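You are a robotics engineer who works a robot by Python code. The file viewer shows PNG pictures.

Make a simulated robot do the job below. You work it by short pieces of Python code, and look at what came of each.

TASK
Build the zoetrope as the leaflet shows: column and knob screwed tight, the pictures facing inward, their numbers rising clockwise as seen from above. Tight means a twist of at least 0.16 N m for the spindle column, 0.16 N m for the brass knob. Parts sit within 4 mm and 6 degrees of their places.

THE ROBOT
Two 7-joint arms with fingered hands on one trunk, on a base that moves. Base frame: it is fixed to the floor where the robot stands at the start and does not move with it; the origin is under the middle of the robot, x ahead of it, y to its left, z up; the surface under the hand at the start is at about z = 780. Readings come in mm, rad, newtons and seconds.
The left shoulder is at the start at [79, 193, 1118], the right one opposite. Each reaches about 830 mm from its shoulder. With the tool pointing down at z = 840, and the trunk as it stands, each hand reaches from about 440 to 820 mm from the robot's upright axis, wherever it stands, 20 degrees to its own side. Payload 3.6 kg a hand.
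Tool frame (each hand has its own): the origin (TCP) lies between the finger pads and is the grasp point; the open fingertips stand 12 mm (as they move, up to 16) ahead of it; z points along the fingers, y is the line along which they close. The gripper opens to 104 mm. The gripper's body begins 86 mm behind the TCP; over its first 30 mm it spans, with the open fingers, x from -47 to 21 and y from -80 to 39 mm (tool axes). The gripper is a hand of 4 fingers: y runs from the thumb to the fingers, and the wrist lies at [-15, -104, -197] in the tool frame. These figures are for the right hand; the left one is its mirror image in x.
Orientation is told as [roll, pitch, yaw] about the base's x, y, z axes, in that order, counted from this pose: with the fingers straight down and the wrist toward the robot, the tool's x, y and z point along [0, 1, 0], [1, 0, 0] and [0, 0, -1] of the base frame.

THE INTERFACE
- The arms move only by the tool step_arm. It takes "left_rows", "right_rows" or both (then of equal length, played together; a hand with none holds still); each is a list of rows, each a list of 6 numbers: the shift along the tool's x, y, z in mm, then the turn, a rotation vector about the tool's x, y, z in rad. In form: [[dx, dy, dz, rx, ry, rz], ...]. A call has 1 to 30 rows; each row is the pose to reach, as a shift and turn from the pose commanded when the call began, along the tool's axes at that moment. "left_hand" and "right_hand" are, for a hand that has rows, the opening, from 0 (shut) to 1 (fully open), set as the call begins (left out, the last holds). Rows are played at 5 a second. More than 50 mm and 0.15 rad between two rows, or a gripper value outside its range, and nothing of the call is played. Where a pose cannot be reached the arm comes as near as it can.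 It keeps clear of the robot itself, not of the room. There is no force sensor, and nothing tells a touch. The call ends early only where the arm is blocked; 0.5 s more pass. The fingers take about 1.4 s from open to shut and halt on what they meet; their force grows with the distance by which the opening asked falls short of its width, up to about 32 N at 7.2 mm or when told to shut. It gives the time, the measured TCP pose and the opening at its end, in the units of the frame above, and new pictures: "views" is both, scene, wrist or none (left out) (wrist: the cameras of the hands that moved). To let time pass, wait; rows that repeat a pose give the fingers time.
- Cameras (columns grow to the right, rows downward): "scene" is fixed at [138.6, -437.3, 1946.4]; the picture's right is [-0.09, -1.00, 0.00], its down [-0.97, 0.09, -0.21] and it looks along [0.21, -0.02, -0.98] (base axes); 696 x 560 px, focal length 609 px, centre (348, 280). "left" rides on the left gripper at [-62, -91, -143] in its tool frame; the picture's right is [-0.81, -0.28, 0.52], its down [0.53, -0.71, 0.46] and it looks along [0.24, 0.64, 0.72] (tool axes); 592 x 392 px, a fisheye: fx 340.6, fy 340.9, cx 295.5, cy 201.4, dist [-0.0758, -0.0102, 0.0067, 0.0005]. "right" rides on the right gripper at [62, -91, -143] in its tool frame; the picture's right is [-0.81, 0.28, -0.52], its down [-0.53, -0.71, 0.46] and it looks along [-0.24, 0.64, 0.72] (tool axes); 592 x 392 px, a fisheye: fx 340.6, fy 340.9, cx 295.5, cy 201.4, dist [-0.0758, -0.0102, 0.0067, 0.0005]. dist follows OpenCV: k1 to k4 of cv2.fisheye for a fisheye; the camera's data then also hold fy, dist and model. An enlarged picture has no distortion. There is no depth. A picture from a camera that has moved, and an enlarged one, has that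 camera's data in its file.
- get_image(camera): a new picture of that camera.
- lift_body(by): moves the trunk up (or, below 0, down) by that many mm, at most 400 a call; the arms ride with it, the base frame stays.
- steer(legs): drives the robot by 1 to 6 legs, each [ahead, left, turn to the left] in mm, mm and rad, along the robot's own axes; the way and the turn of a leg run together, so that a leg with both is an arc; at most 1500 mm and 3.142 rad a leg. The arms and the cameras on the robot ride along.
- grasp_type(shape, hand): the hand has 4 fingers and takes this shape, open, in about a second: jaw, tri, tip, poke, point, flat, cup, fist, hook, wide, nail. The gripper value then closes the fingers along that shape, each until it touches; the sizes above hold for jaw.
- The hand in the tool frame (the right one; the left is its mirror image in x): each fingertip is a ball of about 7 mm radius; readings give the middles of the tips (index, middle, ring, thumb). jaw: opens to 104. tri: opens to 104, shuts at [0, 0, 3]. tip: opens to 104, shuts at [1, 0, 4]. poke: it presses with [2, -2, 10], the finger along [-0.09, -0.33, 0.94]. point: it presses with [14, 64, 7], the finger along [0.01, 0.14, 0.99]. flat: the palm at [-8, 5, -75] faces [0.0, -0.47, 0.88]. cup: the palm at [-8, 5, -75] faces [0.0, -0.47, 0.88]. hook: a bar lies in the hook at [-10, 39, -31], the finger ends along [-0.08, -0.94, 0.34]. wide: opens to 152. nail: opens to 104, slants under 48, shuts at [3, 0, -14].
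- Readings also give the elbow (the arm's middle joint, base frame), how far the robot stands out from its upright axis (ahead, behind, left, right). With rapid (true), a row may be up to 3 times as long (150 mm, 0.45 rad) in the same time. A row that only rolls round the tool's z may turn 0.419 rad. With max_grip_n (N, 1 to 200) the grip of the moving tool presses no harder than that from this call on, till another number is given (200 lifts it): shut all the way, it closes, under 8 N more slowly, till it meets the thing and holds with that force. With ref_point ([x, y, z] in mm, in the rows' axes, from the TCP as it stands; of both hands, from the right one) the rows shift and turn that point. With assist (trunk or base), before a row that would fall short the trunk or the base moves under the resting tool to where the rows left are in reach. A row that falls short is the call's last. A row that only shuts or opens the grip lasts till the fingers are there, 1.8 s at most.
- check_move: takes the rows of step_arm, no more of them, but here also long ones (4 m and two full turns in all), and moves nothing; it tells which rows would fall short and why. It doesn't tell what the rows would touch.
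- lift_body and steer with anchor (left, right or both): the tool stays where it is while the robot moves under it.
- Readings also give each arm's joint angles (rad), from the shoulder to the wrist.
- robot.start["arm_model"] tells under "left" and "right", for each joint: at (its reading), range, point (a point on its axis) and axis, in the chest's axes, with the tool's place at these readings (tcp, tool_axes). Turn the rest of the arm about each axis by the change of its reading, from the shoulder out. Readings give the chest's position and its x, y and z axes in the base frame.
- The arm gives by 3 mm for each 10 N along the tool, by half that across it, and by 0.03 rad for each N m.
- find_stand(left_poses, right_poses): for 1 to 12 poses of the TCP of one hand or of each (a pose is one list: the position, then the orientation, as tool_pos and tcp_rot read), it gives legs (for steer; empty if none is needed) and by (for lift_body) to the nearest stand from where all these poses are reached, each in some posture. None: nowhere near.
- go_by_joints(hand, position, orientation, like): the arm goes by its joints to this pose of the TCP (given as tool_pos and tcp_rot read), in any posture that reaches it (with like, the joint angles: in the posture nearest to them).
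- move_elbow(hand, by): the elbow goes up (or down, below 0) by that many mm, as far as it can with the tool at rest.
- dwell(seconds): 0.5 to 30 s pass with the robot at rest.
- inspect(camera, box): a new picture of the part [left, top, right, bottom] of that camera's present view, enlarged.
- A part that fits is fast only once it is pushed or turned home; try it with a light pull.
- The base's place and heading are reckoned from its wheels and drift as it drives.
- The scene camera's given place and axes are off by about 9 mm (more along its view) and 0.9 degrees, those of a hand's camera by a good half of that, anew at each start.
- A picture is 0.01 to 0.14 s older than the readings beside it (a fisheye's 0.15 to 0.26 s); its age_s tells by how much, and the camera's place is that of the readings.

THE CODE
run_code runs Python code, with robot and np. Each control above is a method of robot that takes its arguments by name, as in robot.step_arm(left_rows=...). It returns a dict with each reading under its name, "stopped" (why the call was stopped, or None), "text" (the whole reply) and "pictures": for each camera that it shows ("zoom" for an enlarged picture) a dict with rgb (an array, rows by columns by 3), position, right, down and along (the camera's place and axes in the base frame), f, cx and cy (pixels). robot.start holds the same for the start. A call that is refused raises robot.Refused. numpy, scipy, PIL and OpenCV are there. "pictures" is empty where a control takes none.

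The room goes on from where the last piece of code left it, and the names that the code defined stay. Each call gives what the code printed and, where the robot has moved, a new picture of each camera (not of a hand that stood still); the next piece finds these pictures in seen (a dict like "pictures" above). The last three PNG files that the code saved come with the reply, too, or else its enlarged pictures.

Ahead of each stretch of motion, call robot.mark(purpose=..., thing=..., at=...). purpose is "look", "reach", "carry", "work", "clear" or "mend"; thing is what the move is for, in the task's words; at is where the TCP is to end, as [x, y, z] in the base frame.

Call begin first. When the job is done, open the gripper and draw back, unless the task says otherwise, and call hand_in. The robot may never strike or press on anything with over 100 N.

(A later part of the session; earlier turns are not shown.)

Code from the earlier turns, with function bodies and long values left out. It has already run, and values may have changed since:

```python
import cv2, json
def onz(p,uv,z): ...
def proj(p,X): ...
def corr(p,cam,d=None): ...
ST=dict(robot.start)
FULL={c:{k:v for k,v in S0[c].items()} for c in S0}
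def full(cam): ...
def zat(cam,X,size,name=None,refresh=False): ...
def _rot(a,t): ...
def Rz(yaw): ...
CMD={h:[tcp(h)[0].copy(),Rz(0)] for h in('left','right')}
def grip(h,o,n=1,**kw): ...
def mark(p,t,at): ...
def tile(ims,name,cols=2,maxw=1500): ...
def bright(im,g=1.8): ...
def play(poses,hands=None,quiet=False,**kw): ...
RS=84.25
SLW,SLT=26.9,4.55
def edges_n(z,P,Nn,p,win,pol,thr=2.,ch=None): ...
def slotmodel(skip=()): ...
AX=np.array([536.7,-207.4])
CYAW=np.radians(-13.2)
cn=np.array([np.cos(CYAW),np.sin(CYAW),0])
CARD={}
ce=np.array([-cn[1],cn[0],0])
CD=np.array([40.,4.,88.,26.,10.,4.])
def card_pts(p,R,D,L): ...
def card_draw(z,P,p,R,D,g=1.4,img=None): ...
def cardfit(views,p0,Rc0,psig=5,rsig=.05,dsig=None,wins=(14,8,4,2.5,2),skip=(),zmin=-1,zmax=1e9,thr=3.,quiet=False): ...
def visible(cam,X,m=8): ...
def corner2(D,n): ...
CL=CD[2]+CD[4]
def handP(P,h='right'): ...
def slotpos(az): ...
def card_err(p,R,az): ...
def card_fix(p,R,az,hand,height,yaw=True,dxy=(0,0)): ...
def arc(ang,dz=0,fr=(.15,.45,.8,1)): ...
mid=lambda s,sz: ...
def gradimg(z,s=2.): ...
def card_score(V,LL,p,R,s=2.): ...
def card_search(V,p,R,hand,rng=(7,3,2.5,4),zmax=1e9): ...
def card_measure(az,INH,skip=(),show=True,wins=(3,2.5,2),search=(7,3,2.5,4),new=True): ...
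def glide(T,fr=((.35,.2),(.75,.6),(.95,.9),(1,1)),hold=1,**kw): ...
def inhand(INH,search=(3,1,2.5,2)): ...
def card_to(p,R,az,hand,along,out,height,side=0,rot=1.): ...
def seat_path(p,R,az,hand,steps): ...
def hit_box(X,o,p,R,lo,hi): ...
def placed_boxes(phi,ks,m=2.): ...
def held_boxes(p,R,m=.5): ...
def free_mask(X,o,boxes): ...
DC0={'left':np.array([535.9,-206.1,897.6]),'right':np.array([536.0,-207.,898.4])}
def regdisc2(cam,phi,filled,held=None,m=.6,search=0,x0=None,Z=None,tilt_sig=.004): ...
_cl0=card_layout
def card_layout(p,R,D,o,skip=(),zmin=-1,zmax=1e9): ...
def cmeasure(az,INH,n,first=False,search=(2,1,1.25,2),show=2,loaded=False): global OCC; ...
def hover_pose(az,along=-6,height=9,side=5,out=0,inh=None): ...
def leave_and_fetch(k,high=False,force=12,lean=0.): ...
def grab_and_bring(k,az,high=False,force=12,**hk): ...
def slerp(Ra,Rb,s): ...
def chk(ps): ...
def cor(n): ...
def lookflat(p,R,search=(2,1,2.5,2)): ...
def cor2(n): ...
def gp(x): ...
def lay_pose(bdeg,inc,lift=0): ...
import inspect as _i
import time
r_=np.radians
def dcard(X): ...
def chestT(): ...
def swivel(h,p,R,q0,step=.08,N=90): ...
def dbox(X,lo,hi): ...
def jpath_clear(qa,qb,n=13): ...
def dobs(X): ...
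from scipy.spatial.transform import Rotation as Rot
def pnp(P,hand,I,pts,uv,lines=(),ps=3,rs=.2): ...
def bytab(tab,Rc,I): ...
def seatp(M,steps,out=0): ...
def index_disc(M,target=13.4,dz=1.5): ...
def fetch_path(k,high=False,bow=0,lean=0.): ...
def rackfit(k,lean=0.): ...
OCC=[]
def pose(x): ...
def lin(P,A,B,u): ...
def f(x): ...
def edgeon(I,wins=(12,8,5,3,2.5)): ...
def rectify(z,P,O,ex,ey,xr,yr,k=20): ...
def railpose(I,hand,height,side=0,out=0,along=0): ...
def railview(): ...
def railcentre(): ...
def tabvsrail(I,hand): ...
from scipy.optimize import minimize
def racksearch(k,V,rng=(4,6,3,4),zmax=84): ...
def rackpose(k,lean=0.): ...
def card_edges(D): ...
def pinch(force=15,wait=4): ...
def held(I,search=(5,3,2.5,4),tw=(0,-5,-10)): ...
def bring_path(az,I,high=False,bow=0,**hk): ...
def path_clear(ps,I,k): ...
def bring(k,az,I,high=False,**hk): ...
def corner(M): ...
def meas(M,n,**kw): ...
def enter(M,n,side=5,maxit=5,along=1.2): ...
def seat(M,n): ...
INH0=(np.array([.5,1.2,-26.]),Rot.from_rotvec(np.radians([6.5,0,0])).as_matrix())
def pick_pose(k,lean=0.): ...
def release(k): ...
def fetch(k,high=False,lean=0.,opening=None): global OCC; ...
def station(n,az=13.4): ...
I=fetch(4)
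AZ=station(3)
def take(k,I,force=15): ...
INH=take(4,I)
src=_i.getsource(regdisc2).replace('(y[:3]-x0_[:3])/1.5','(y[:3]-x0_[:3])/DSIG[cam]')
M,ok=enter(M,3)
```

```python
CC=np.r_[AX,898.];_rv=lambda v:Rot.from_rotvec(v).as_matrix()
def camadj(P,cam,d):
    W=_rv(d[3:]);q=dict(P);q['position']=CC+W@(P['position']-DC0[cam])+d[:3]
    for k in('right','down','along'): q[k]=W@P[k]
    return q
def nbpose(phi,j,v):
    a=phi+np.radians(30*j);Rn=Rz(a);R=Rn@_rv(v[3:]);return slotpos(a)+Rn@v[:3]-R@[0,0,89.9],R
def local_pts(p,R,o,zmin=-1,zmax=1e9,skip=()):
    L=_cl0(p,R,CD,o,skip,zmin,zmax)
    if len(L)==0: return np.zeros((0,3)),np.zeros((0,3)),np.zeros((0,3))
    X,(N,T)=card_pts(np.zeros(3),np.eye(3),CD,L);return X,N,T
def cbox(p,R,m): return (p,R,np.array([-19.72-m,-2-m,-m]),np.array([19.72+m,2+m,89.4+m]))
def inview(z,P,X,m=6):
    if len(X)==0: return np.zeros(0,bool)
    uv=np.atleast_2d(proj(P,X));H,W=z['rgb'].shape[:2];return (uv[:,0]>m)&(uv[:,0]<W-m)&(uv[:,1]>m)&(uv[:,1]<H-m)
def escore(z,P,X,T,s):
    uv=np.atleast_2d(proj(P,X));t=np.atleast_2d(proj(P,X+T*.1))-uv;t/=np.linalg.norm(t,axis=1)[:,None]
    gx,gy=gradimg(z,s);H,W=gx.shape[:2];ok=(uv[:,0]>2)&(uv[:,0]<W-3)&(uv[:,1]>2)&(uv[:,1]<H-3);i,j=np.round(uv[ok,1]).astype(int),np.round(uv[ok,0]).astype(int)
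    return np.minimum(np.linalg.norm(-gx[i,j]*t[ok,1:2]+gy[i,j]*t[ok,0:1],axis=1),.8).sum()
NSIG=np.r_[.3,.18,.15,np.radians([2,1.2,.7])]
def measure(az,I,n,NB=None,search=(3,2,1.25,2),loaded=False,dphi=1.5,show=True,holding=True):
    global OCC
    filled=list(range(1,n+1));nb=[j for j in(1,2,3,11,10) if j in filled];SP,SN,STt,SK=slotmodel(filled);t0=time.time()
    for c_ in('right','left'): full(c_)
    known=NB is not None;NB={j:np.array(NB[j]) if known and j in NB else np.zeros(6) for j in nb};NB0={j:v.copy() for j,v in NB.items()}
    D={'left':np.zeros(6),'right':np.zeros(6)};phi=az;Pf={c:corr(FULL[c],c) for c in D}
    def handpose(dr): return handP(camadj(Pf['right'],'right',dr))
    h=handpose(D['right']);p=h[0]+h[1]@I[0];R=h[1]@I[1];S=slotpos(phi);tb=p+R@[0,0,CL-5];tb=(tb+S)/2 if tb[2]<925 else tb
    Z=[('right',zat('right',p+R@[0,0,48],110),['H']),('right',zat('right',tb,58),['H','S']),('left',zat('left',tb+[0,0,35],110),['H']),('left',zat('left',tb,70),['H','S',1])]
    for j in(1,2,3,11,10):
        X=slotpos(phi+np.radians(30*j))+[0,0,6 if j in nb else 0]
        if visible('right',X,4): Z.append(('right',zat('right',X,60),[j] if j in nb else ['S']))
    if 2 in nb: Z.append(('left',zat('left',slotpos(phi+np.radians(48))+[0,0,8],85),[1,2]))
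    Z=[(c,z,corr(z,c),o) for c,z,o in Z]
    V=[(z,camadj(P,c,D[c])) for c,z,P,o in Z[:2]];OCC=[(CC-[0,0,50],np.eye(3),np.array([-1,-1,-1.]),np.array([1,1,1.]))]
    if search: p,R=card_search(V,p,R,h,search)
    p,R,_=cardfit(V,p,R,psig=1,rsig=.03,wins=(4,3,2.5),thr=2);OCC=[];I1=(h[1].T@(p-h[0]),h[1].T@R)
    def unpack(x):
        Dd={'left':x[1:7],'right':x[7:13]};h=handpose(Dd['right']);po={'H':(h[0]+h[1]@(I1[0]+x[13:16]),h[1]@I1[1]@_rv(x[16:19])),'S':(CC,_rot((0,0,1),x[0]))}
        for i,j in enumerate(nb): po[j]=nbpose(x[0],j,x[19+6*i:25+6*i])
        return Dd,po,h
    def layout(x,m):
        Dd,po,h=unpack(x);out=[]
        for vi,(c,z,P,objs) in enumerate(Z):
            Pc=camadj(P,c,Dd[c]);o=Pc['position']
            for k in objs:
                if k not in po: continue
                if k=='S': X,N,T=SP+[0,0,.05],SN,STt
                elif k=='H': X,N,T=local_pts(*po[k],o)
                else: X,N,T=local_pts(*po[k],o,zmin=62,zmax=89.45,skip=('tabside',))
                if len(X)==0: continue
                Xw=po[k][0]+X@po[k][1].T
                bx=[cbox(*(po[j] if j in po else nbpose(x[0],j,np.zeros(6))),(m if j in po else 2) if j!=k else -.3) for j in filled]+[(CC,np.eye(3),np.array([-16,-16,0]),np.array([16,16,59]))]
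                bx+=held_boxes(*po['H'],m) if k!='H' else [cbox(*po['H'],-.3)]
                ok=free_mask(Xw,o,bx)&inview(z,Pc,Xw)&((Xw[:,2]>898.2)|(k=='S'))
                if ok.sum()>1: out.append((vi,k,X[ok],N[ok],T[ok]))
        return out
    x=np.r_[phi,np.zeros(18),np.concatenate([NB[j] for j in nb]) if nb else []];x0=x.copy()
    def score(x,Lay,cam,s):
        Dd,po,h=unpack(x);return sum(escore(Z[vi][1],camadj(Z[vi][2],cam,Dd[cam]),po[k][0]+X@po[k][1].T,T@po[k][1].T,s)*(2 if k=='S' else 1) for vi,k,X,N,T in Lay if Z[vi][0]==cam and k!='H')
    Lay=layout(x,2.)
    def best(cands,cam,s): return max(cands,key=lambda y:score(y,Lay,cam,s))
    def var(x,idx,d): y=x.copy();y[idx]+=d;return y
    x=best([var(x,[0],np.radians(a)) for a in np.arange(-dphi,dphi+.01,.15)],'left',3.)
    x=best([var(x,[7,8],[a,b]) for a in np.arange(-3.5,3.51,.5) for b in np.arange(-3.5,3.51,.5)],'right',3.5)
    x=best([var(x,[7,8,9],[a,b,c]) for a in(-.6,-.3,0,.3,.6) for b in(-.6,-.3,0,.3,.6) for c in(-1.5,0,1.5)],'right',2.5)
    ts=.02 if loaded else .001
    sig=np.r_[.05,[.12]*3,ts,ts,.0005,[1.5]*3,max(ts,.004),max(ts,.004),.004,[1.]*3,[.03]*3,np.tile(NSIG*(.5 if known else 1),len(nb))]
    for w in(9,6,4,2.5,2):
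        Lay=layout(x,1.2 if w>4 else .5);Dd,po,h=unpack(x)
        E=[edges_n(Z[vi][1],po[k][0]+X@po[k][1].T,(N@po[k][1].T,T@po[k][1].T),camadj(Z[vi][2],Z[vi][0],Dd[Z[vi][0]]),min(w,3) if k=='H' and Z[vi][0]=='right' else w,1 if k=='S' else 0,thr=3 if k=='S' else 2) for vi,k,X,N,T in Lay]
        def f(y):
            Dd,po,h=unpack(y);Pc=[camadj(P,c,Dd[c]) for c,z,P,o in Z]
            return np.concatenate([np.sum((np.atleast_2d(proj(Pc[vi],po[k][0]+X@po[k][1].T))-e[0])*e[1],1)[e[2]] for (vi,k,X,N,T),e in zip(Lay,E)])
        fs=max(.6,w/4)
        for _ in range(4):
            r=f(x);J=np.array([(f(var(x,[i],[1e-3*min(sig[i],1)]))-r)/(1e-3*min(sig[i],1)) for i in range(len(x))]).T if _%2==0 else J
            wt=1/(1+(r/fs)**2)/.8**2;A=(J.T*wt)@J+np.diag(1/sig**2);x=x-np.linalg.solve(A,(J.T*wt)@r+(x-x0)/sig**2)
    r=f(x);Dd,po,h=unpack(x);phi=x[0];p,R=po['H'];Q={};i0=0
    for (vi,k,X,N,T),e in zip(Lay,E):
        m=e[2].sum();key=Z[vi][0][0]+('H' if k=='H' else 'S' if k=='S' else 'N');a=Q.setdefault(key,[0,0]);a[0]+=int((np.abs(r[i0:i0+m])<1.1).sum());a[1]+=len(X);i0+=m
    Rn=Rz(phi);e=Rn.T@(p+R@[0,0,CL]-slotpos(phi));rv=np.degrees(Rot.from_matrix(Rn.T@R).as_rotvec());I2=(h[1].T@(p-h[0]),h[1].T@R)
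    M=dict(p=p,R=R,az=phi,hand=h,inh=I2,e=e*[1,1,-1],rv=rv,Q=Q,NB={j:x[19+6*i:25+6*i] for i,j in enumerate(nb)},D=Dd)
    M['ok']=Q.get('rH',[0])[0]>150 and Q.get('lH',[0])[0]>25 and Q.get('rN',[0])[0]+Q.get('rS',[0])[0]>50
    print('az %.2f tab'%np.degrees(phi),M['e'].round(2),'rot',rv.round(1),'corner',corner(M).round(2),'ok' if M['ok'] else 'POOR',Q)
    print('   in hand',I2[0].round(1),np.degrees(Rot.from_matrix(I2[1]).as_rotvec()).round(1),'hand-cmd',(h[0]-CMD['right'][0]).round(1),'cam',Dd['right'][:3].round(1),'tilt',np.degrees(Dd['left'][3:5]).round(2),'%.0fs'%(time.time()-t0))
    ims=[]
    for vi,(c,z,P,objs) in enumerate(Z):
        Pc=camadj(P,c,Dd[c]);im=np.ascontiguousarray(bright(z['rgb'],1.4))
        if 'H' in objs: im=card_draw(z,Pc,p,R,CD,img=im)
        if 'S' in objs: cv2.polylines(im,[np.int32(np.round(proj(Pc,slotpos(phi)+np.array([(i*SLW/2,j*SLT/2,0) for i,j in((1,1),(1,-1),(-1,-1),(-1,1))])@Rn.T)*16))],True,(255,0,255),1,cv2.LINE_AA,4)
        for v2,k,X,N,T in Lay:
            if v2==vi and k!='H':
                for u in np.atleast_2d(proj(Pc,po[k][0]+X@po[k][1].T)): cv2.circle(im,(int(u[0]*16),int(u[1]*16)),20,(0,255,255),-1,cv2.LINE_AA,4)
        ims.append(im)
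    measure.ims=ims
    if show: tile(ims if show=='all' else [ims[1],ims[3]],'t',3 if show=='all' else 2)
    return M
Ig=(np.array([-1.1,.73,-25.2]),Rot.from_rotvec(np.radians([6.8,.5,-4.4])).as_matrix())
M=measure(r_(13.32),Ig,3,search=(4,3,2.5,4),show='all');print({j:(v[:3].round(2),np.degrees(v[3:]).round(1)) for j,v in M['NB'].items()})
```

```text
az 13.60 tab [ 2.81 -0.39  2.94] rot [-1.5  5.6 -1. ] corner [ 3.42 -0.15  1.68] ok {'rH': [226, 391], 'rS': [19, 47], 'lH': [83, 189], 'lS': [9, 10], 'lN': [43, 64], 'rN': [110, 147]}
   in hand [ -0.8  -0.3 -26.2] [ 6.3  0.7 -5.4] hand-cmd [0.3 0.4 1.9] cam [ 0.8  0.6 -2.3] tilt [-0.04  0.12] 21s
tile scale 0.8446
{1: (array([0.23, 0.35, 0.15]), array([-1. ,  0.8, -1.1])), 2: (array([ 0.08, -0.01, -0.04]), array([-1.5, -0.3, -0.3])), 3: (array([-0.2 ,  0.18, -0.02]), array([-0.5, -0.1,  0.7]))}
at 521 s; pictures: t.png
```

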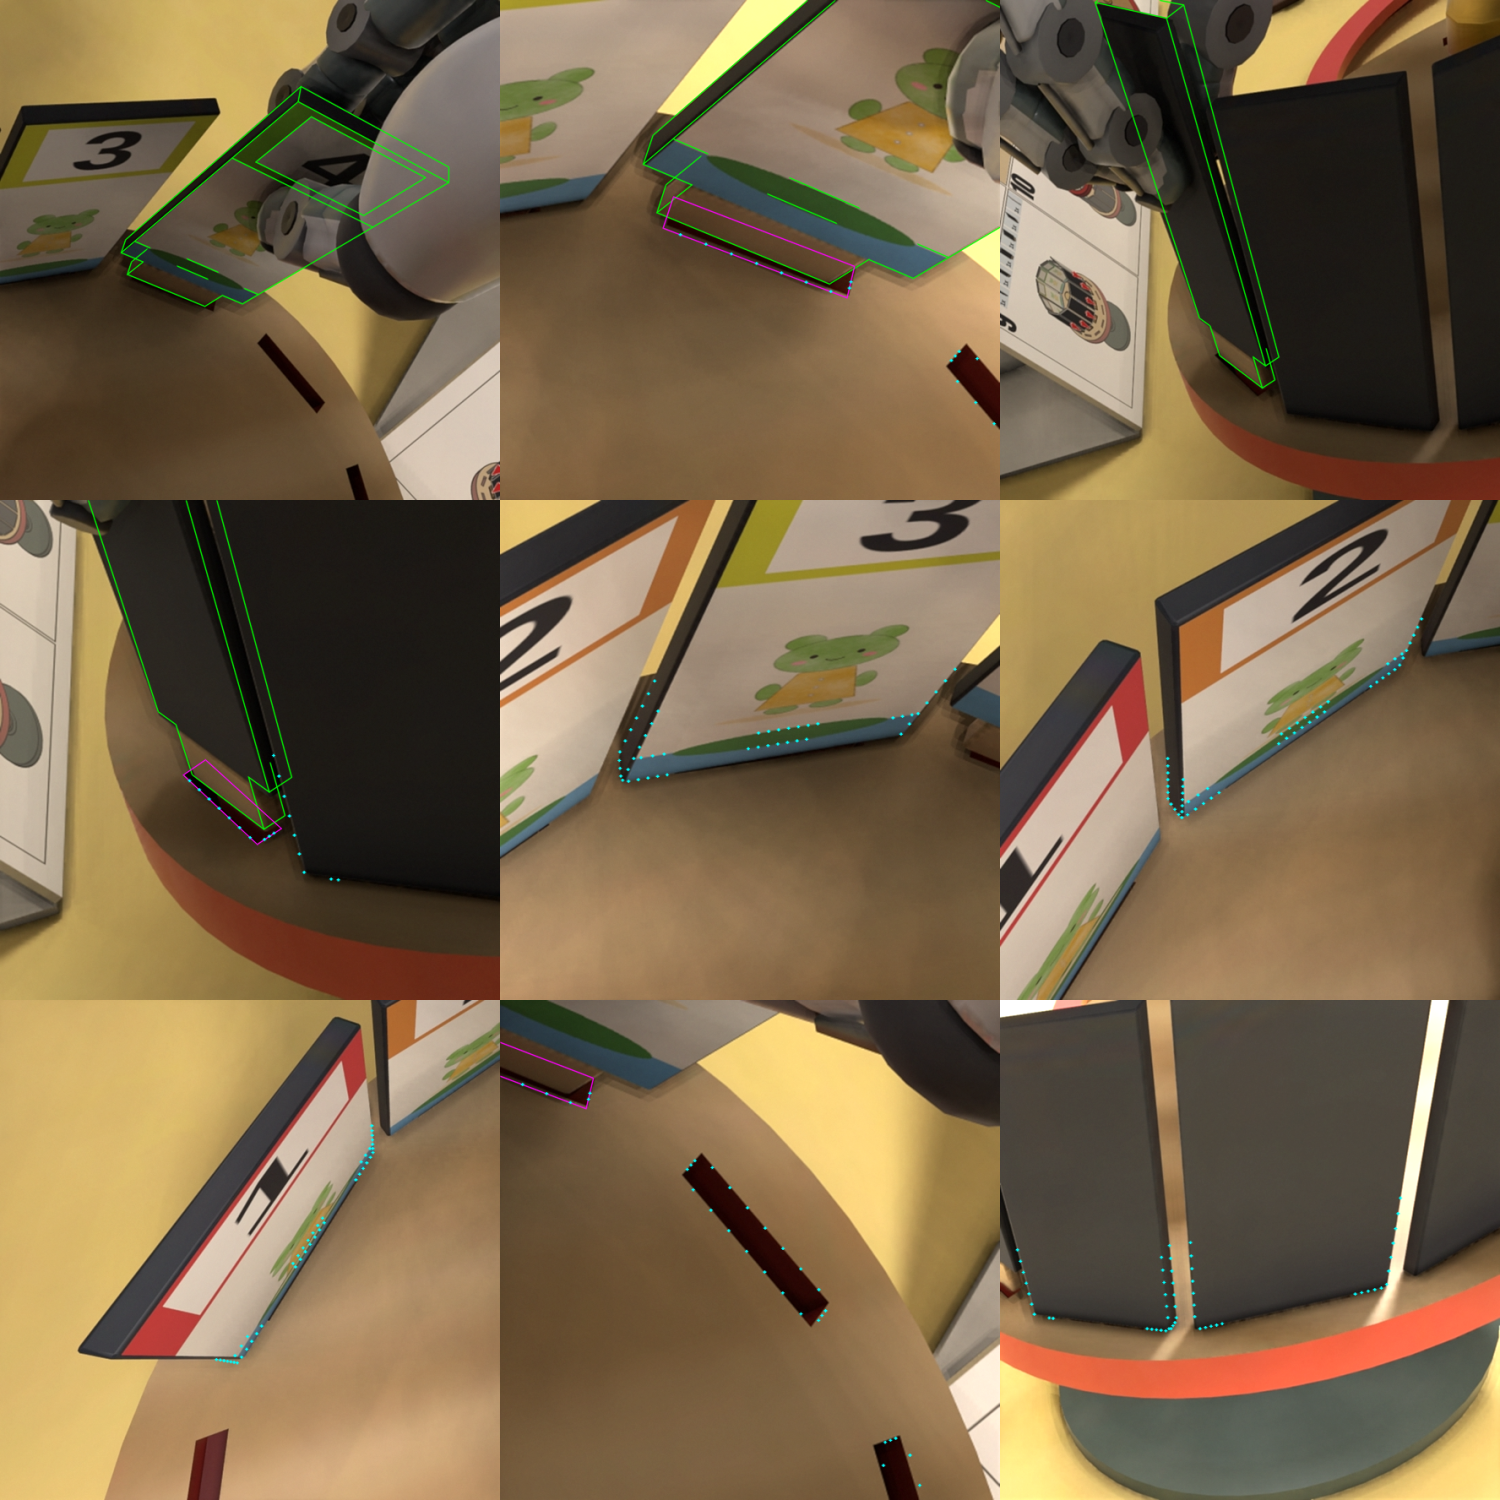

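```python
def cmaps(z):
    if '_cm' not in z:
        im=cv2.GaussianBlur(z['rgb'].astype(np.float32),(0,0),1.2);Rr,G,B=im[...,0],im[...,1],im[...,2];s=Rr+G+B+15
        m=[np.clip((B-Rr)/s*9-.2,0,1),np.clip((G-np.maximum(Rr,B))/s*10-.3,0,1),np.clip((Rr-1.7*G)/s*5,0,1)]
        z['_cm']=np.stack([cv2.GaussianBlur(a,(0,0),1.5) for a in m],-1)
    return z['_cm']
_g=np.array([(a,b) for a in np.arange(-18.5,18.6,1.85) for b in np.arange(73.5,89,1.5)]);_e=(_g[:,0]/14.75)**2+((_g[:,1]-80.7)/3.1)**2
CPX=np.r_[np.c_[_g[:,0],np.full(len(_g),-2.),_g[:,1]],[(a,b,89.85) for a in np.arange(-18.5,18.6,1.85) for b in(-3,-4.5)]]
CPW=np.r_[np.c_[np.where((_e>1)&(_g[:,1]>80.3),1,-1),np.where(_e<1,1,-1),np.zeros(len(_g))],np.tile([-1,-1,0],(42,1))]*.5
def slotcolourpts(filled):
    X=[];W=[]
    for k in range(12):
        if k in filled: continue
        a=np.radians(30*k);e=np.array([np.cos(a),np.sin(a),0]);t=np.array([-np.sin(a),np.cos(a),0])
        for u in(-14.4,-12.6,-9,-4.5,0,4.5,9,12.6,14.4):
            for v in(-3.1,-1.5,0,1.5,3.1): X.append(e*(RS+v)+t*u+[0,0,.05]);W.append([0,0,2 if abs(u)<13.4 and abs(v)<2.2 else -2])
    return np.array(X),np.array(W,float)
def measure(az,I,n,NB=None,search=(3,2,1.25,2),loaded=False,dphi=1.5,show=True):
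    global OCC
    filled=list(range(1,n+1));nb=[j for j in(1,2,3,11,10) if j in filled];SP,SN,STt,SK=slotmodel(filled);t0=time.time()
    for c_ in('right','left'): full(c_)
    known=NB is not None;NB={j:np.array(NB[j]) if known and j in NB else np.zeros(6) for j in nb}
    D={'left':np.zeros(6),'right':np.zeros(6)};phi=az;Pf={c:corr(FULL[c],c) for c in D}
    def handpose(dr): return handP(camadj(Pf['right'],'right',dr))
    h=handpose(D['right']);p=h[0]+h[1]@I[0];R=h[1]@I[1];S=slotpos(phi);tb=p+R@[0,0,CL-5];tb=(tb+S)/2 if tb[2]<925 else tb
    Z=[('right',zat('right',p+R@[0,0,48],110),['H']),('right',zat('right',tb,58),['H','S']),('left',zat('left',tb+[0,0,35],110),['H']),('left',zat('left',tb,70),['H','S',1])]
    for j in(1,2,3,11,10):
        X=slotpos(phi+np.radians(30*j))+[0,0,6 if j in nb else 0]
        if visible('right',X,4): Z.append(('right',zat('right',X,60),[j] if j in nb else ['S']))
    if 2 in nb: Z.append(('left',zat('left',slotpos(phi+np.radians(48))+[0,0,8],85),[1,2]))
    Z=[(c,z,corr(z,c),o) for c,z,o in Z]
    V=[(z,camadj(P,c,D[c])) for c,z,P,o in Z[:2]];OCC=[(CC-[0,0,50],np.eye(3),np.array([-1,-1,-1.]),np.array([1,1,1.]))]
    if search: p,R=card_search(V,p,R,h,search)
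    p,R,_=cardfit(V,p,R,psig=1,rsig=.03,wins=(4,3,2.5),thr=2);OCC=[];I1=(h[1].T@(p-h[0]),h[1].T@R)
    def unpack(x):
        Dd={'left':x[1:7],'right':x[7:13]};h=handpose(Dd['right']);po={'H':(h[0]+h[1]@(I1[0]+x[13:16]),h[1]@I1[1]@_rv(x[16:19])),'S':(CC,_rot((0,0,1),x[0]))}
        for i,j in enumerate(nb): po[j]=nbpose(x[0],j,x[19+6*i:25+6*i])
        return Dd,po,h
    def boxes(x,po,k,m):
        bx=[cbox(*(po[j] if j in po else nbpose(x[0],j,np.zeros(6))),(m if j in po else 2) if j!=k else -.3) for j in filled]+[(CC,np.eye(3),np.array([-16,-16,0]),np.array([16,16,59]))]
        return bx+(held_boxes(*po['H'],m) if k!='H' else [cbox(*po['H'],-.3)])
    def layout(x,m):
        Dd,po,h=unpack(x);out=[]
        for vi,(c,z,P,objs) in enumerate(Z):
            Pc=camadj(P,c,Dd[c]);o=Pc['position']
            for k in objs:
                if k not in po: continue
                if k=='S': X,N,T=SP+[0,0,.05],SN,STt
                elif k=='H': X,N,T=local_pts(*po[k],o)
                else: X,N,T=local_pts(*po[k],o,zmin=62,zmax=89.45,skip=('tabside',))
                if len(X)==0: continue
                Xw=po[k][0]+X@po[k][1].T
                ok=free_mask(Xw,o,boxes(x,po,k,m))&inview(z,Pc,Xw)&((Xw[:,2]>898.2)|(k=='S'))
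                if ok.sum()>1: out.append((vi,k,X[ok],N[ok],T[ok]))
        return out
    x=np.r_[phi,np.zeros(18),np.concatenate([NB[j] for j in nb]) if nb else []];x0=x.copy()
    def var(x,idx,d): y=x.copy();y[idx]+=d;return y
    Lay=layout(x,2.)
    def lscore(x):
        Dd,po,h=unpack(x);return sum(escore(Z[vi][1],camadj(Z[vi][2],'left',Dd['left']),po[k][0]+X@po[k][1].T,T@po[k][1].T,3.)*(2 if k=='S' else 1) for vi,k,X,N,T in Lay if Z[vi][0]=='left' and k!='H')
    x=max([var(x,[0],np.radians(a)) for a in np.arange(-dphi,dphi+.01,.15)],key=lscore)
    Dd,po,h=unpack(x);CL_=[];SCX,SCW=slotcolourpts(filled)
    for c,z,P,objs in Z:
        if c!='right': continue
        Pc=camadj(P,c,Dd[c])
        for k in objs:
            if k=='H' or k not in po: continue
            X,W=(SCX,SCW) if k=='S' else(CPX,CPW);Xw=po[k][0]+X@po[k][1].T;ok=free_mask(Xw,Pc['position'],boxes(x,po,k,1.5))&inview(z,Pc,Xw,30)
            if ok.sum()>3: CL_.append((cmaps(z),Pc,Xw[ok],W[ok]))
    def cscore(t):
        s=-np.sum((t/1.5)**2)*2
        for cm,Pc,Xw,W in CL_:
            uv=np.clip(np.round(proj(Pc,Xw-t)).astype(int),0,[cm.shape[1]-1,cm.shape[0]-1]);s+=(cm[uv[:,1],uv[:,0]]*W).sum()
        return s
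    t=max([np.array([a,b,0]) for a in np.arange(-4,4.1,.67) for b in np.arange(-4,4.1,.67)],key=cscore)
    t=minimize(lambda t:-cscore(t),t,method='Nelder-Mead',options=dict(initial_simplex=np.r_[[t],t+np.diag([.4,.4,1])],maxfev=120)).x;x[7:10]=t
    ts=.02 if loaded else .001
    sig=np.r_[.05,[.12]*3,ts,ts,.0005,[1.5]*3,max(ts,.004),max(ts,.004),.004,[1.]*3,[.03]*3,np.tile(NSIG*(.5 if known else 1),len(nb))]
    for w in(9,6,4,2.5,2):
        Lay=layout(x,1.2 if w>4 else .5);Dd,po,h=unpack(x)
        E=[edges_n(Z[vi][1],po[k][0]+X@po[k][1].T,(N@po[k][1].T,T@po[k][1].T),camadj(Z[vi][2],Z[vi][0],Dd[Z[vi][0]]),(min(w,3) if k=='H' else w if k=='S' else min(w,4.5)) if Z[vi][0]=='right' else w,1 if k=='S' else 0,thr=3 if k=='S' else 2) for vi,k,X,N,T in Lay]
        def f(y):
            Dd,po,h=unpack(y);Pc=[camadj(P,c,Dd[c]) for c,z,P,o in Z]
            return np.concatenate([np.sum((np.atleast_2d(proj(Pc[vi],po[k][0]+X@po[k][1].T))-e[0])*e[1],1)[e[2]] for (vi,k,X,N,T),e in zip(Lay,E)])
        w0=np.concatenate([np.full(e[2].sum(),3. if k=='S' else 1.) for (vi,k,X,N,T),e in zip(Lay,E)]);fs=max(.6,w/4)
        for it in range(5):
            r=f(x)
            if it==0: J=np.array([(f(var(x,[i],[1e-3*min(sig[i],1)]))-r)/(1e-3*min(sig[i],1)) for i in range(len(x))]).T
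            wt=w0/(1+(r/fs)**2)/.8**2;A=(J.T*wt)@J+np.diag(1/sig**2);x=x-np.linalg.solve(A,(J.T*wt)@r+(x-x0)/sig**2)
    r=f(x);Dd,po,h=unpack(x);phi=x[0];p,R=po['H'];Q={};i0=0
    for (vi,k,X,N,T),e in zip(Lay,E):
        m=e[2].sum();key=Z[vi][0][0]+('H' if k=='H' else 'S' if k=='S' else 'N');a=Q.setdefault(key,[0,0]);a[0]+=int((np.abs(r[i0:i0+m])<1.1).sum());a[1]+=len(X);i0+=m
    Rn=Rz(phi);e=Rn.T@(p+R@[0,0,CL]-slotpos(phi));rv=np.degrees(Rot.from_matrix(Rn.T@R).as_rotvec());I2=(h[1].T@(p-h[0]),h[1].T@R)
    M=dict(p=p,R=R,az=phi,hand=h,inh=I2,e=e*[1,1,-1],rv=rv,Q=Q,NB={j:x[19+6*i:25+6*i] for i,j in enumerate(nb)},D=Dd);g=lambda k:Q.get(k,[0,0])
    M['ok']=g('rH')[0]>150 and g('lH')[0]>25 and g('rN')[0]+g('rS')[0]>.65*(g('rN')[1]+g('rS')[1]) and g('rS')[0]>=.6*g('rS')[1] and np.abs(Dd['right'][:3]).max()<4
    print('az %.2f tab'%np.degrees(phi),M['e'].round(2),'rot',rv.round(1),'corner',corner(M).round(2),'ok' if M['ok'] else 'POOR',Q)
    print('   in hand',I2[0].round(1),np.degrees(Rot.from_matrix(I2[1]).as_rotvec()).round(1),'hand-cmd',(h[0]-CMD['right'][0]).round(1),'cam',t.round(1),Dd['right'][:3].round(1),'tilt',np.degrees(Dd['left'][3:5]).round(2),'%.0fs'%(time.time()-t0))
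    ims=[]
    for vi,(c,z,P,objs) in enumerate(Z):
        Pc=camadj(P,c,Dd[c]);im=np.ascontiguousarray(bright(z['rgb'],1.4))
        if 'H' in objs: im=card_draw(z,Pc,p,R,CD,img=im)
        if 'S' in objs: cv2.polylines(im,[np.int32(np.round(proj(Pc,slotpos(phi)+np.array([(i*SLW/2,j*SLT/2,0) for i,j in((1,1),(1,-1),(-1,-1),(-1,1))])@Rn.T)*16))],True,(255,0,255),1,cv2.LINE_AA,4)
        for v2,k,X,N,T in Lay:
            if v2==vi and k!='H':
                for u in np.atleast_2d(proj(Pc,po[k][0]+X@po[k][1].T)): cv2.circle(im,(int(u[0]*16),int(u[1]*16)),20,(0,255,255),-1,cv2.LINE_AA,4)
        ims.append(im)
    measure.ims=ims
    if show: tile(ims if show=='all' else [ims[1],ims[3]],'t',3 if show=='all' else 2)
    return M
M=measure(r_(13.32),Ig,3,search=(4,3,2.5,4),show='all');print({j:(v[:3].round(2),np.degrees(v[3:]).round(1)) for j,v in M['NB'].items()})
```

```text
az 13.35 tab [ 3.   -0.59  2.42] rot [ 0.3  5.4 -1.1] corner [ 3.61 -0.34  1.2 ] ok {'rH': [238, 391], 'rS': [42, 42], 'lH': [163, 215], 'lS': [9, 10], 'lN': [40, 58], 'rN': [116, 144]}
   in hand [ -1.1   0.2 -25.5] [ 6.5  0.8 -5.4] hand-cmd [1.8 1.  2. ] cam [ 0.5  0.5 -0.1] [0.3 0.4 0.1] tilt [ 0.   -0.01] 20s
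tile scale 0.8446
{1: (array([0.37, 0.05, 0.18]), array([-0. ,  0.4, -1.3])), 2: (array([ 0.46, -0.11,  0.02]), array([-0.6, -0.2, -0.2])), 3: (array([-0.12,  0.13,  0.01]), array([ 0.1,  0.7, -0.2]))}
at 521 s; pictures: t.png
```

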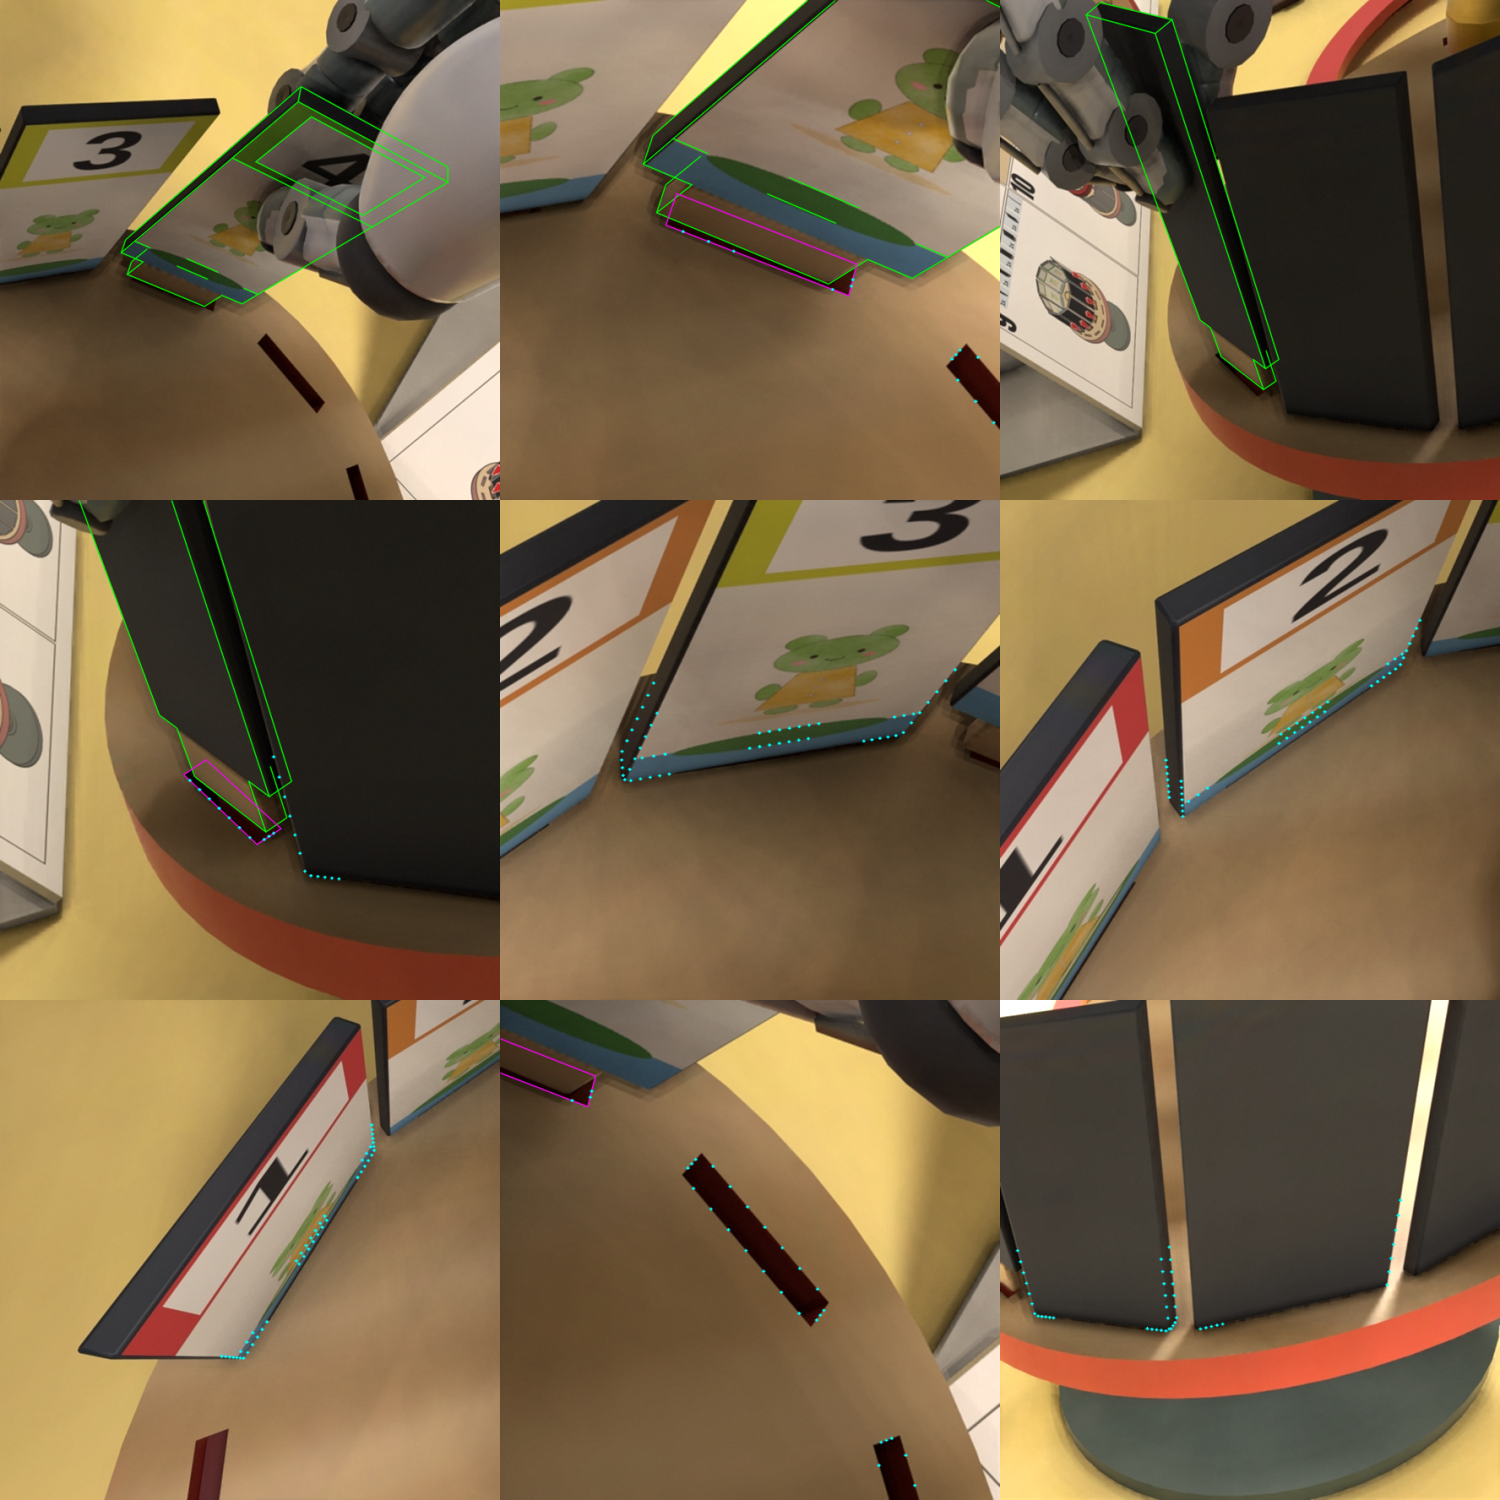

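```python
def meas(M,n,**kw):
    kw.setdefault('search',(2,1,1.25,2));return measure(M['az'],M['inh'],n,NB=M['NB'],**kw)
def isin(M): c=corner(M);return bool(M['ok'] and c[2]<-.7 and abs(c[1])<.42 and c[0]>0)
def enter(M,n,side=5,maxit=4,along=1.2):
    lift=12.9*np.sin(np.radians(side))
    for it in range(maxit):
        if not M['ok'] or isin(M): break
        c=corner(M);big=c[2]>2.5
        if big: hc=.7
        elif abs(c[1])>.7 or c[0]<.2: hc=max(min(c[2]-.6,.2),-.4)
        else: hc=-1.6
        al=along if(big or c[0]<.8 or c[0]>3) else M['e'][0]
        T=card_to(M['p'],M['R'],M['az'],M['hand'],al,0 if big else M['e'][1]-c[1],hc+(lift if big else M['e'][2]-c[2]),side=side,rot=1 if big else 0)
        glide(T,fr=((.5,.3),(.9,.75),(1,1)) if big else((1,.35),(1,1)),hold=1 if big else 0,quiet=True)
        M=meas(M,n)
    return M,isin(M)
def seat(M,n):
    h0=M['e'][2];s0=M['rv'][1]
    ps=seatp(M,[(-.6,h0,s0),(-1.3,h0-.3,s0),(-1.2,-2.2,s0*.9),(-1.1,-4.4,s0*.65),(-.9,-7,s0*.35),(-.8,-9.6,s0*.1),(-.8,-11.7,0),(-.8,-11.7,0)])
    play({'right':ps},quiet=True)
    return meas(M,n,search=(3,2,1.25,4),loaded=True,dphi=2)
M,ok=enter(M,3);print(ok)
```

```text
az 13.42 tab [ 1.17 -0.68  2.58] rot [ 0.1  5.3 -1.1] corner [ 1.78 -0.44  1.37] ok {'rH': [237, 392], 'rS': [37, 37], 'lH': [167, 225], 'lS': [10, 10], 'lN': [38, 53], 'rN': [111, 144]}
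   in hand [ -1.   -0.1 -25.9] [ 6.4  0.8 -5.4] hand-cmd [1.4 1.  4.6] cam [0.8 0.3 1.1] [0.5 0.2 1.7] tilt [ 0.04 -0.14] 20s
az 13.66 tab [ 1.31 -0.39 -1.34] rot [-0.2  5.6 -0.7] corner [ 1.93 -0.22 -2.61] ok {'rH': [196, 346], 'rS': [63, 63], 'lH': [133, 186], 'lS': [7, 7], 'lN': [40, 53], 'rN': [120, 146]}
   in hand [ -1.4  -0.1 -25.7] [ 6.3  1.  -5.2] hand-cmd [0.8 1.3 3.8] cam [1.4 0.3 0.9] [1.2 0.2 1.3] tilt [-0.01 -0.02] 22s
True
at 522 s; pictures: scene, right, t.png
```

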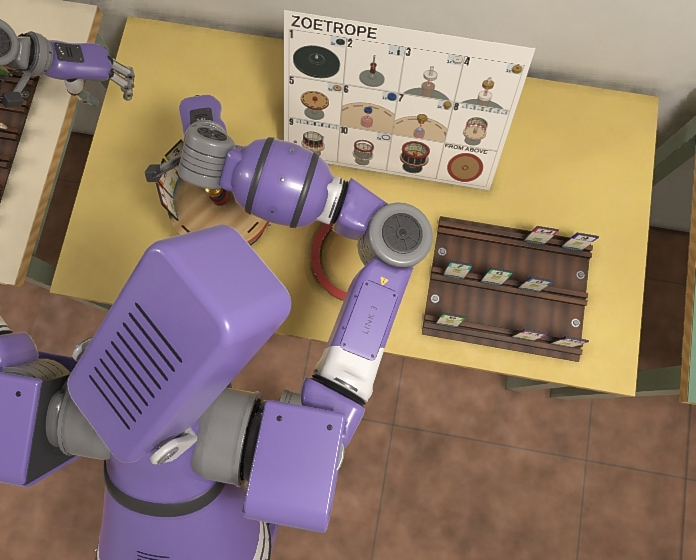

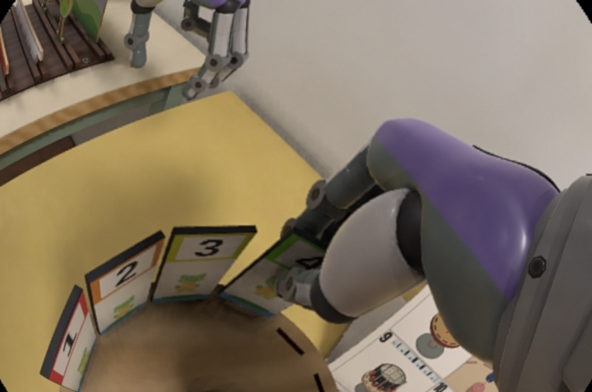

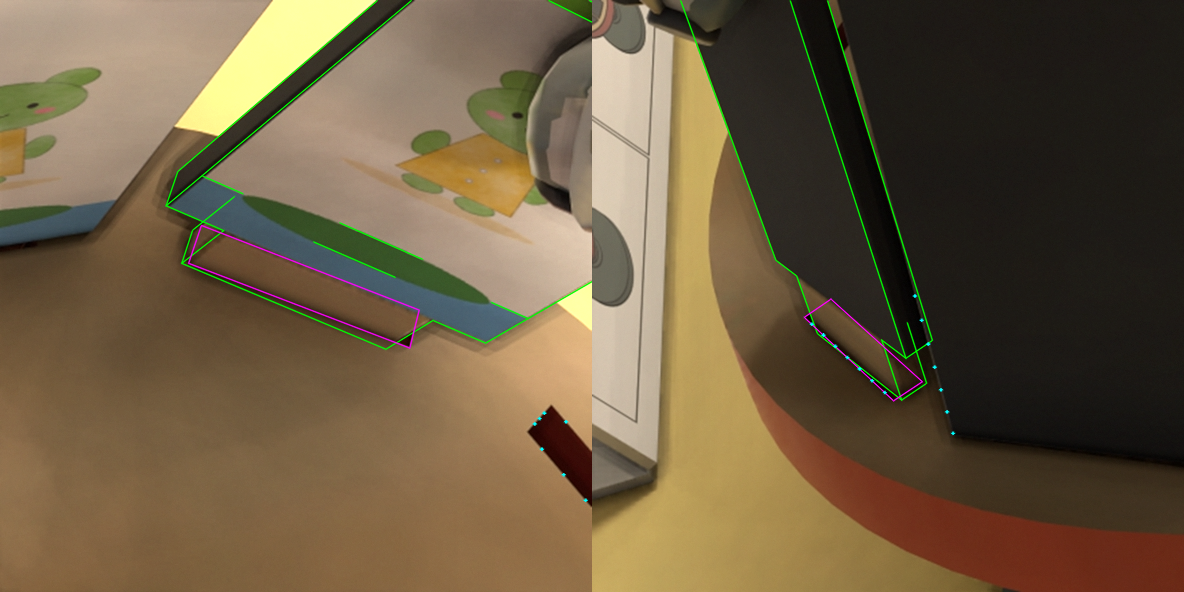

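```python
def seat(M,n):
    s0=M['rv'][1];h0=max(M['e'][2],1.0-12.9*np.sin(np.radians(s0)))
    first=[(M['e'][0]*.5-.2,h0,s0),(-1.0,h0,s0),(-1.3,h0-.3,s0)] if M['e'][2]<h0-.2 else [(-.6,h0,s0),(-1.3,h0-.3,s0)]
    ps=seatp(M,first+[(-1.2,-2.2,s0*.9),(-1.1,-4.4,s0*.65),(-.9,-7,s0*.35),(-.8,-9.6,s0*.1),(-.8,-11.7,0),(-.8,-11.7,0)])
    play({'right':ps},quiet=True)
    return meas(M,n,search=(3,2,1.25,4),loaded=True,dphi=2)
M=seat(M,3);print(ST['right_fingertips'])
```

```text
az 12.31 tab [ -0.22   0.11 -10.64] rot [-0.8  0.3 -0.7] corner [  0.33   0.28 -10.71] ok {'rH': [187, 319], 'rS': [60, 60], 'lH': [113, 146], 'lN': [44, 60], 'rN': [95, 111]}
   in hand [ -1.8   0.4 -25.4] [ 6.5  1.4 -4.8] hand-cmd [-0.1 -0.5  5.2] cam [ 0.7 -0.4  0.3] [ 0.6 -0.4 -0.2] tilt [ 0.13 -0.65] 22s
[[8.0, 2.7, 2.8], [-10.0, 4.5, 3.2], [-24.5, -3.4, -65.5], [-0.5, -8.6, 2.1]]
at 524 s; pictures: scene, right, t.png
```

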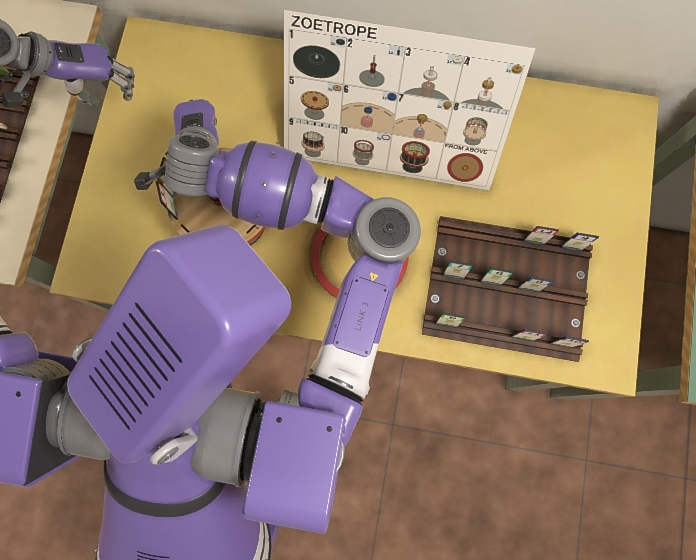

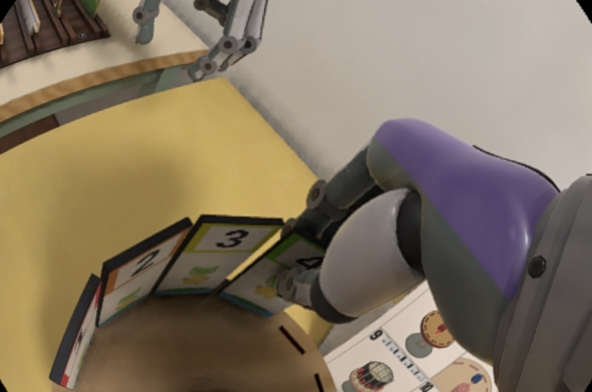

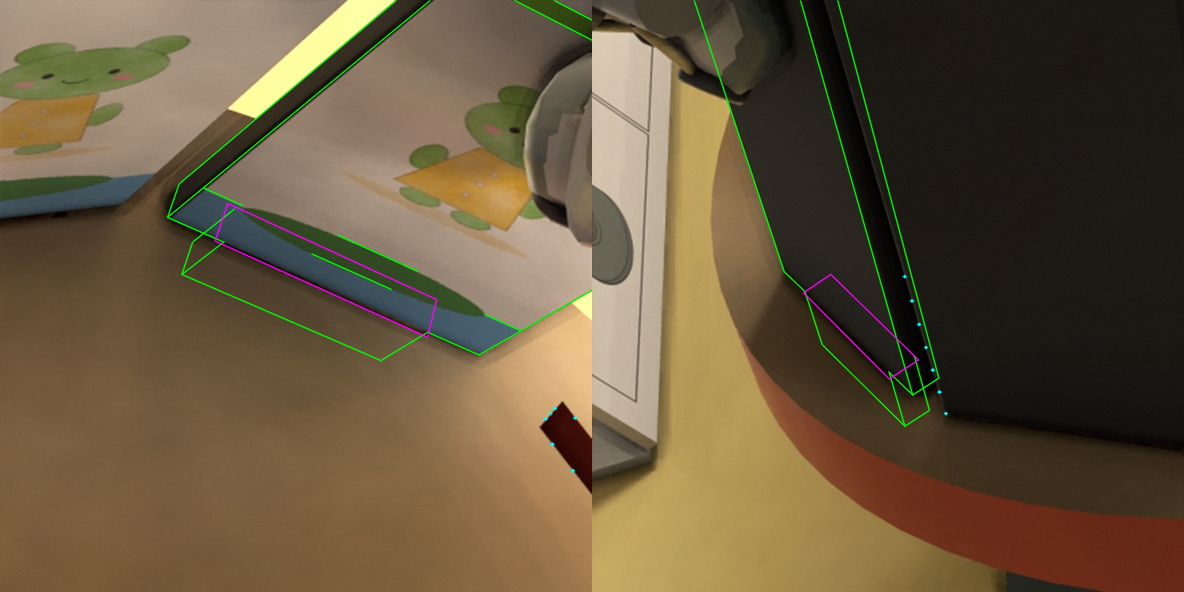

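```python
full('scene');OCC=[];ims=[];SC={}
for k in(5,6,7,8,9,10,11,12):
    z=zat('scene',CARD[k]-[0,0,45],110);V=[(z,corr(z,'scene'))]
    p,R=racksearch(k,V,rng=(4,6,4.5,4),zmax=89.5);p,R,_=cardfit(V,p,R,psig=.7,rsig=.01,wins=(3,2.5),thr=2,zmax=89.5)
    d=p-CARD[k];f_=p+R@[0,0,95]-(CARD[k]-[0,0,95]);rv=np.degrees(Rot.from_matrix(Rz(CYAW).T@R).as_rotvec());SC[k]=(d,rv)
    print(k,'top',np.round([d@ce,d@cn,d[2]],1),'foot',np.round([f_@ce,f_@cn],1),'rot',rv.round(1),cardfit.q);ims.append(card_draw(z,V[0][1],p,R,CD))
tile(ims,'u',4)
```

```text
5 top [ 2.4 -4.1  0.8] foot [ 0.1 -3.9] rot [-0.1 -1.4 -0.4] (np.int64(52), 57, 82)
6 top [ -0.    3.1 -12.2] foot [-1.7  1.7] rot [ 0.8 -1.   0.8] (np.int64(72), 73, 82)
7 top [ 0.9  1.9 -7.2] foot [-0.7  2. ] rot [-0.  -1.   0.7] (np.int64(76), 77, 82)
8 top [-0.1 -0.   0.1] foot [ 0.4 -0. ] rot [0.  0.3 0.5] (np.int64(76), 78, 82)
9 top [ 0.1 -0.2 -0.2] foot [ 0.5 -0.2] rot [-0.   0.2  0.6] (np.int64(76), 80, 82)
10 top [-0.1 -0.7  0.3] foot [ 0.5 -0.7] rot [-0.   0.4  0.5] (np.int64(77), 80, 82)
11 top [-0.1 -4.5 -1.1] foot [-4.9 -1.1] rot [-2.  -2.9  0.4] (np.int64(48), 54, 82)
12 top [ 0.2 -0.4 -0.1] foot [ 0.5 -0.4] rot [-0.   0.2  0.5] (np.int64(77), 80, 82)
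tile scale 0.5388
at 524 s; pictures: u.png
```

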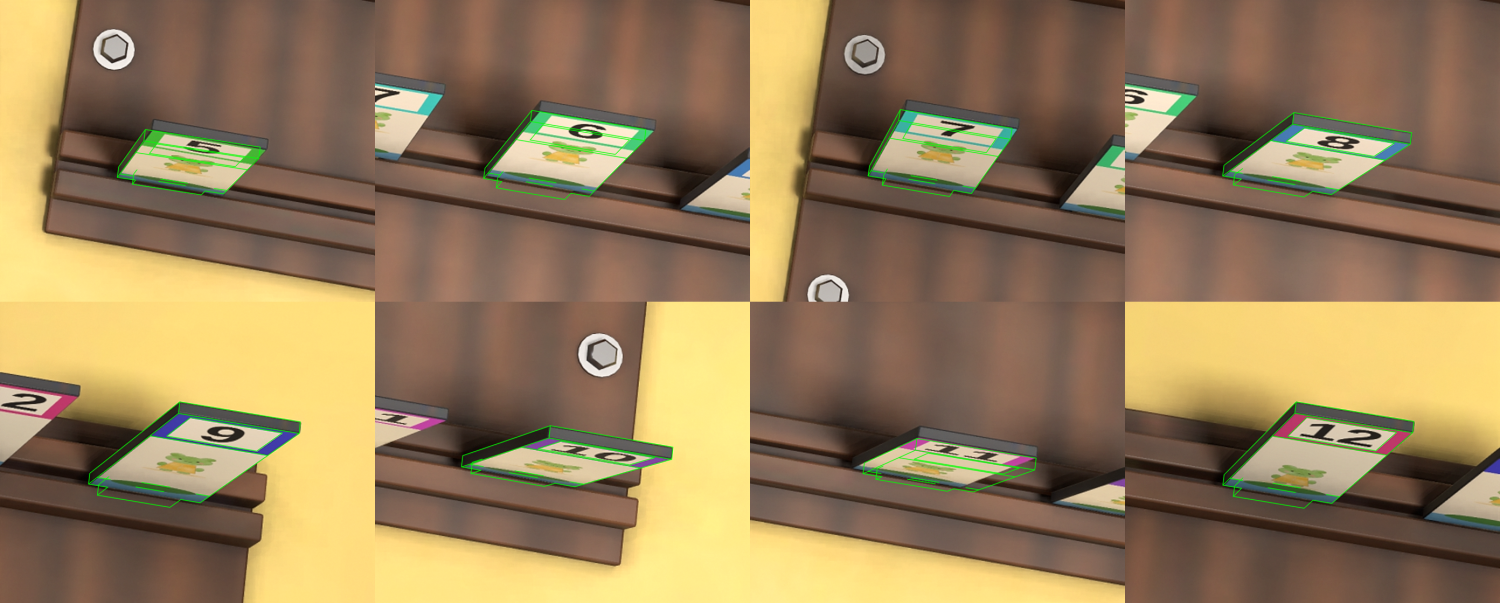

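```python
for k,uv in {5:(391,250),6:(412,214),7:(392,212),11:(421,262),8:((1352-1125)/.5388,127/.5388)}.items():
    z=zat('scene',CARD[k]-[0,0,45],110);X=onz(corr(z,'scene'),uv,886);d=X-CARD[k];print(k,np.round([d@ce,d@cn],1))
```

```text
5 [-0.3 -0.3]
6 [-0.3  3.9]
7 [0.2 4. ]
11 [ 0.1 -0.9]
8 [-0.1  0.4]
at 524 s; pictures: 2333_zoom.png, 2334_zoom.png, 2335_zoom.png
```

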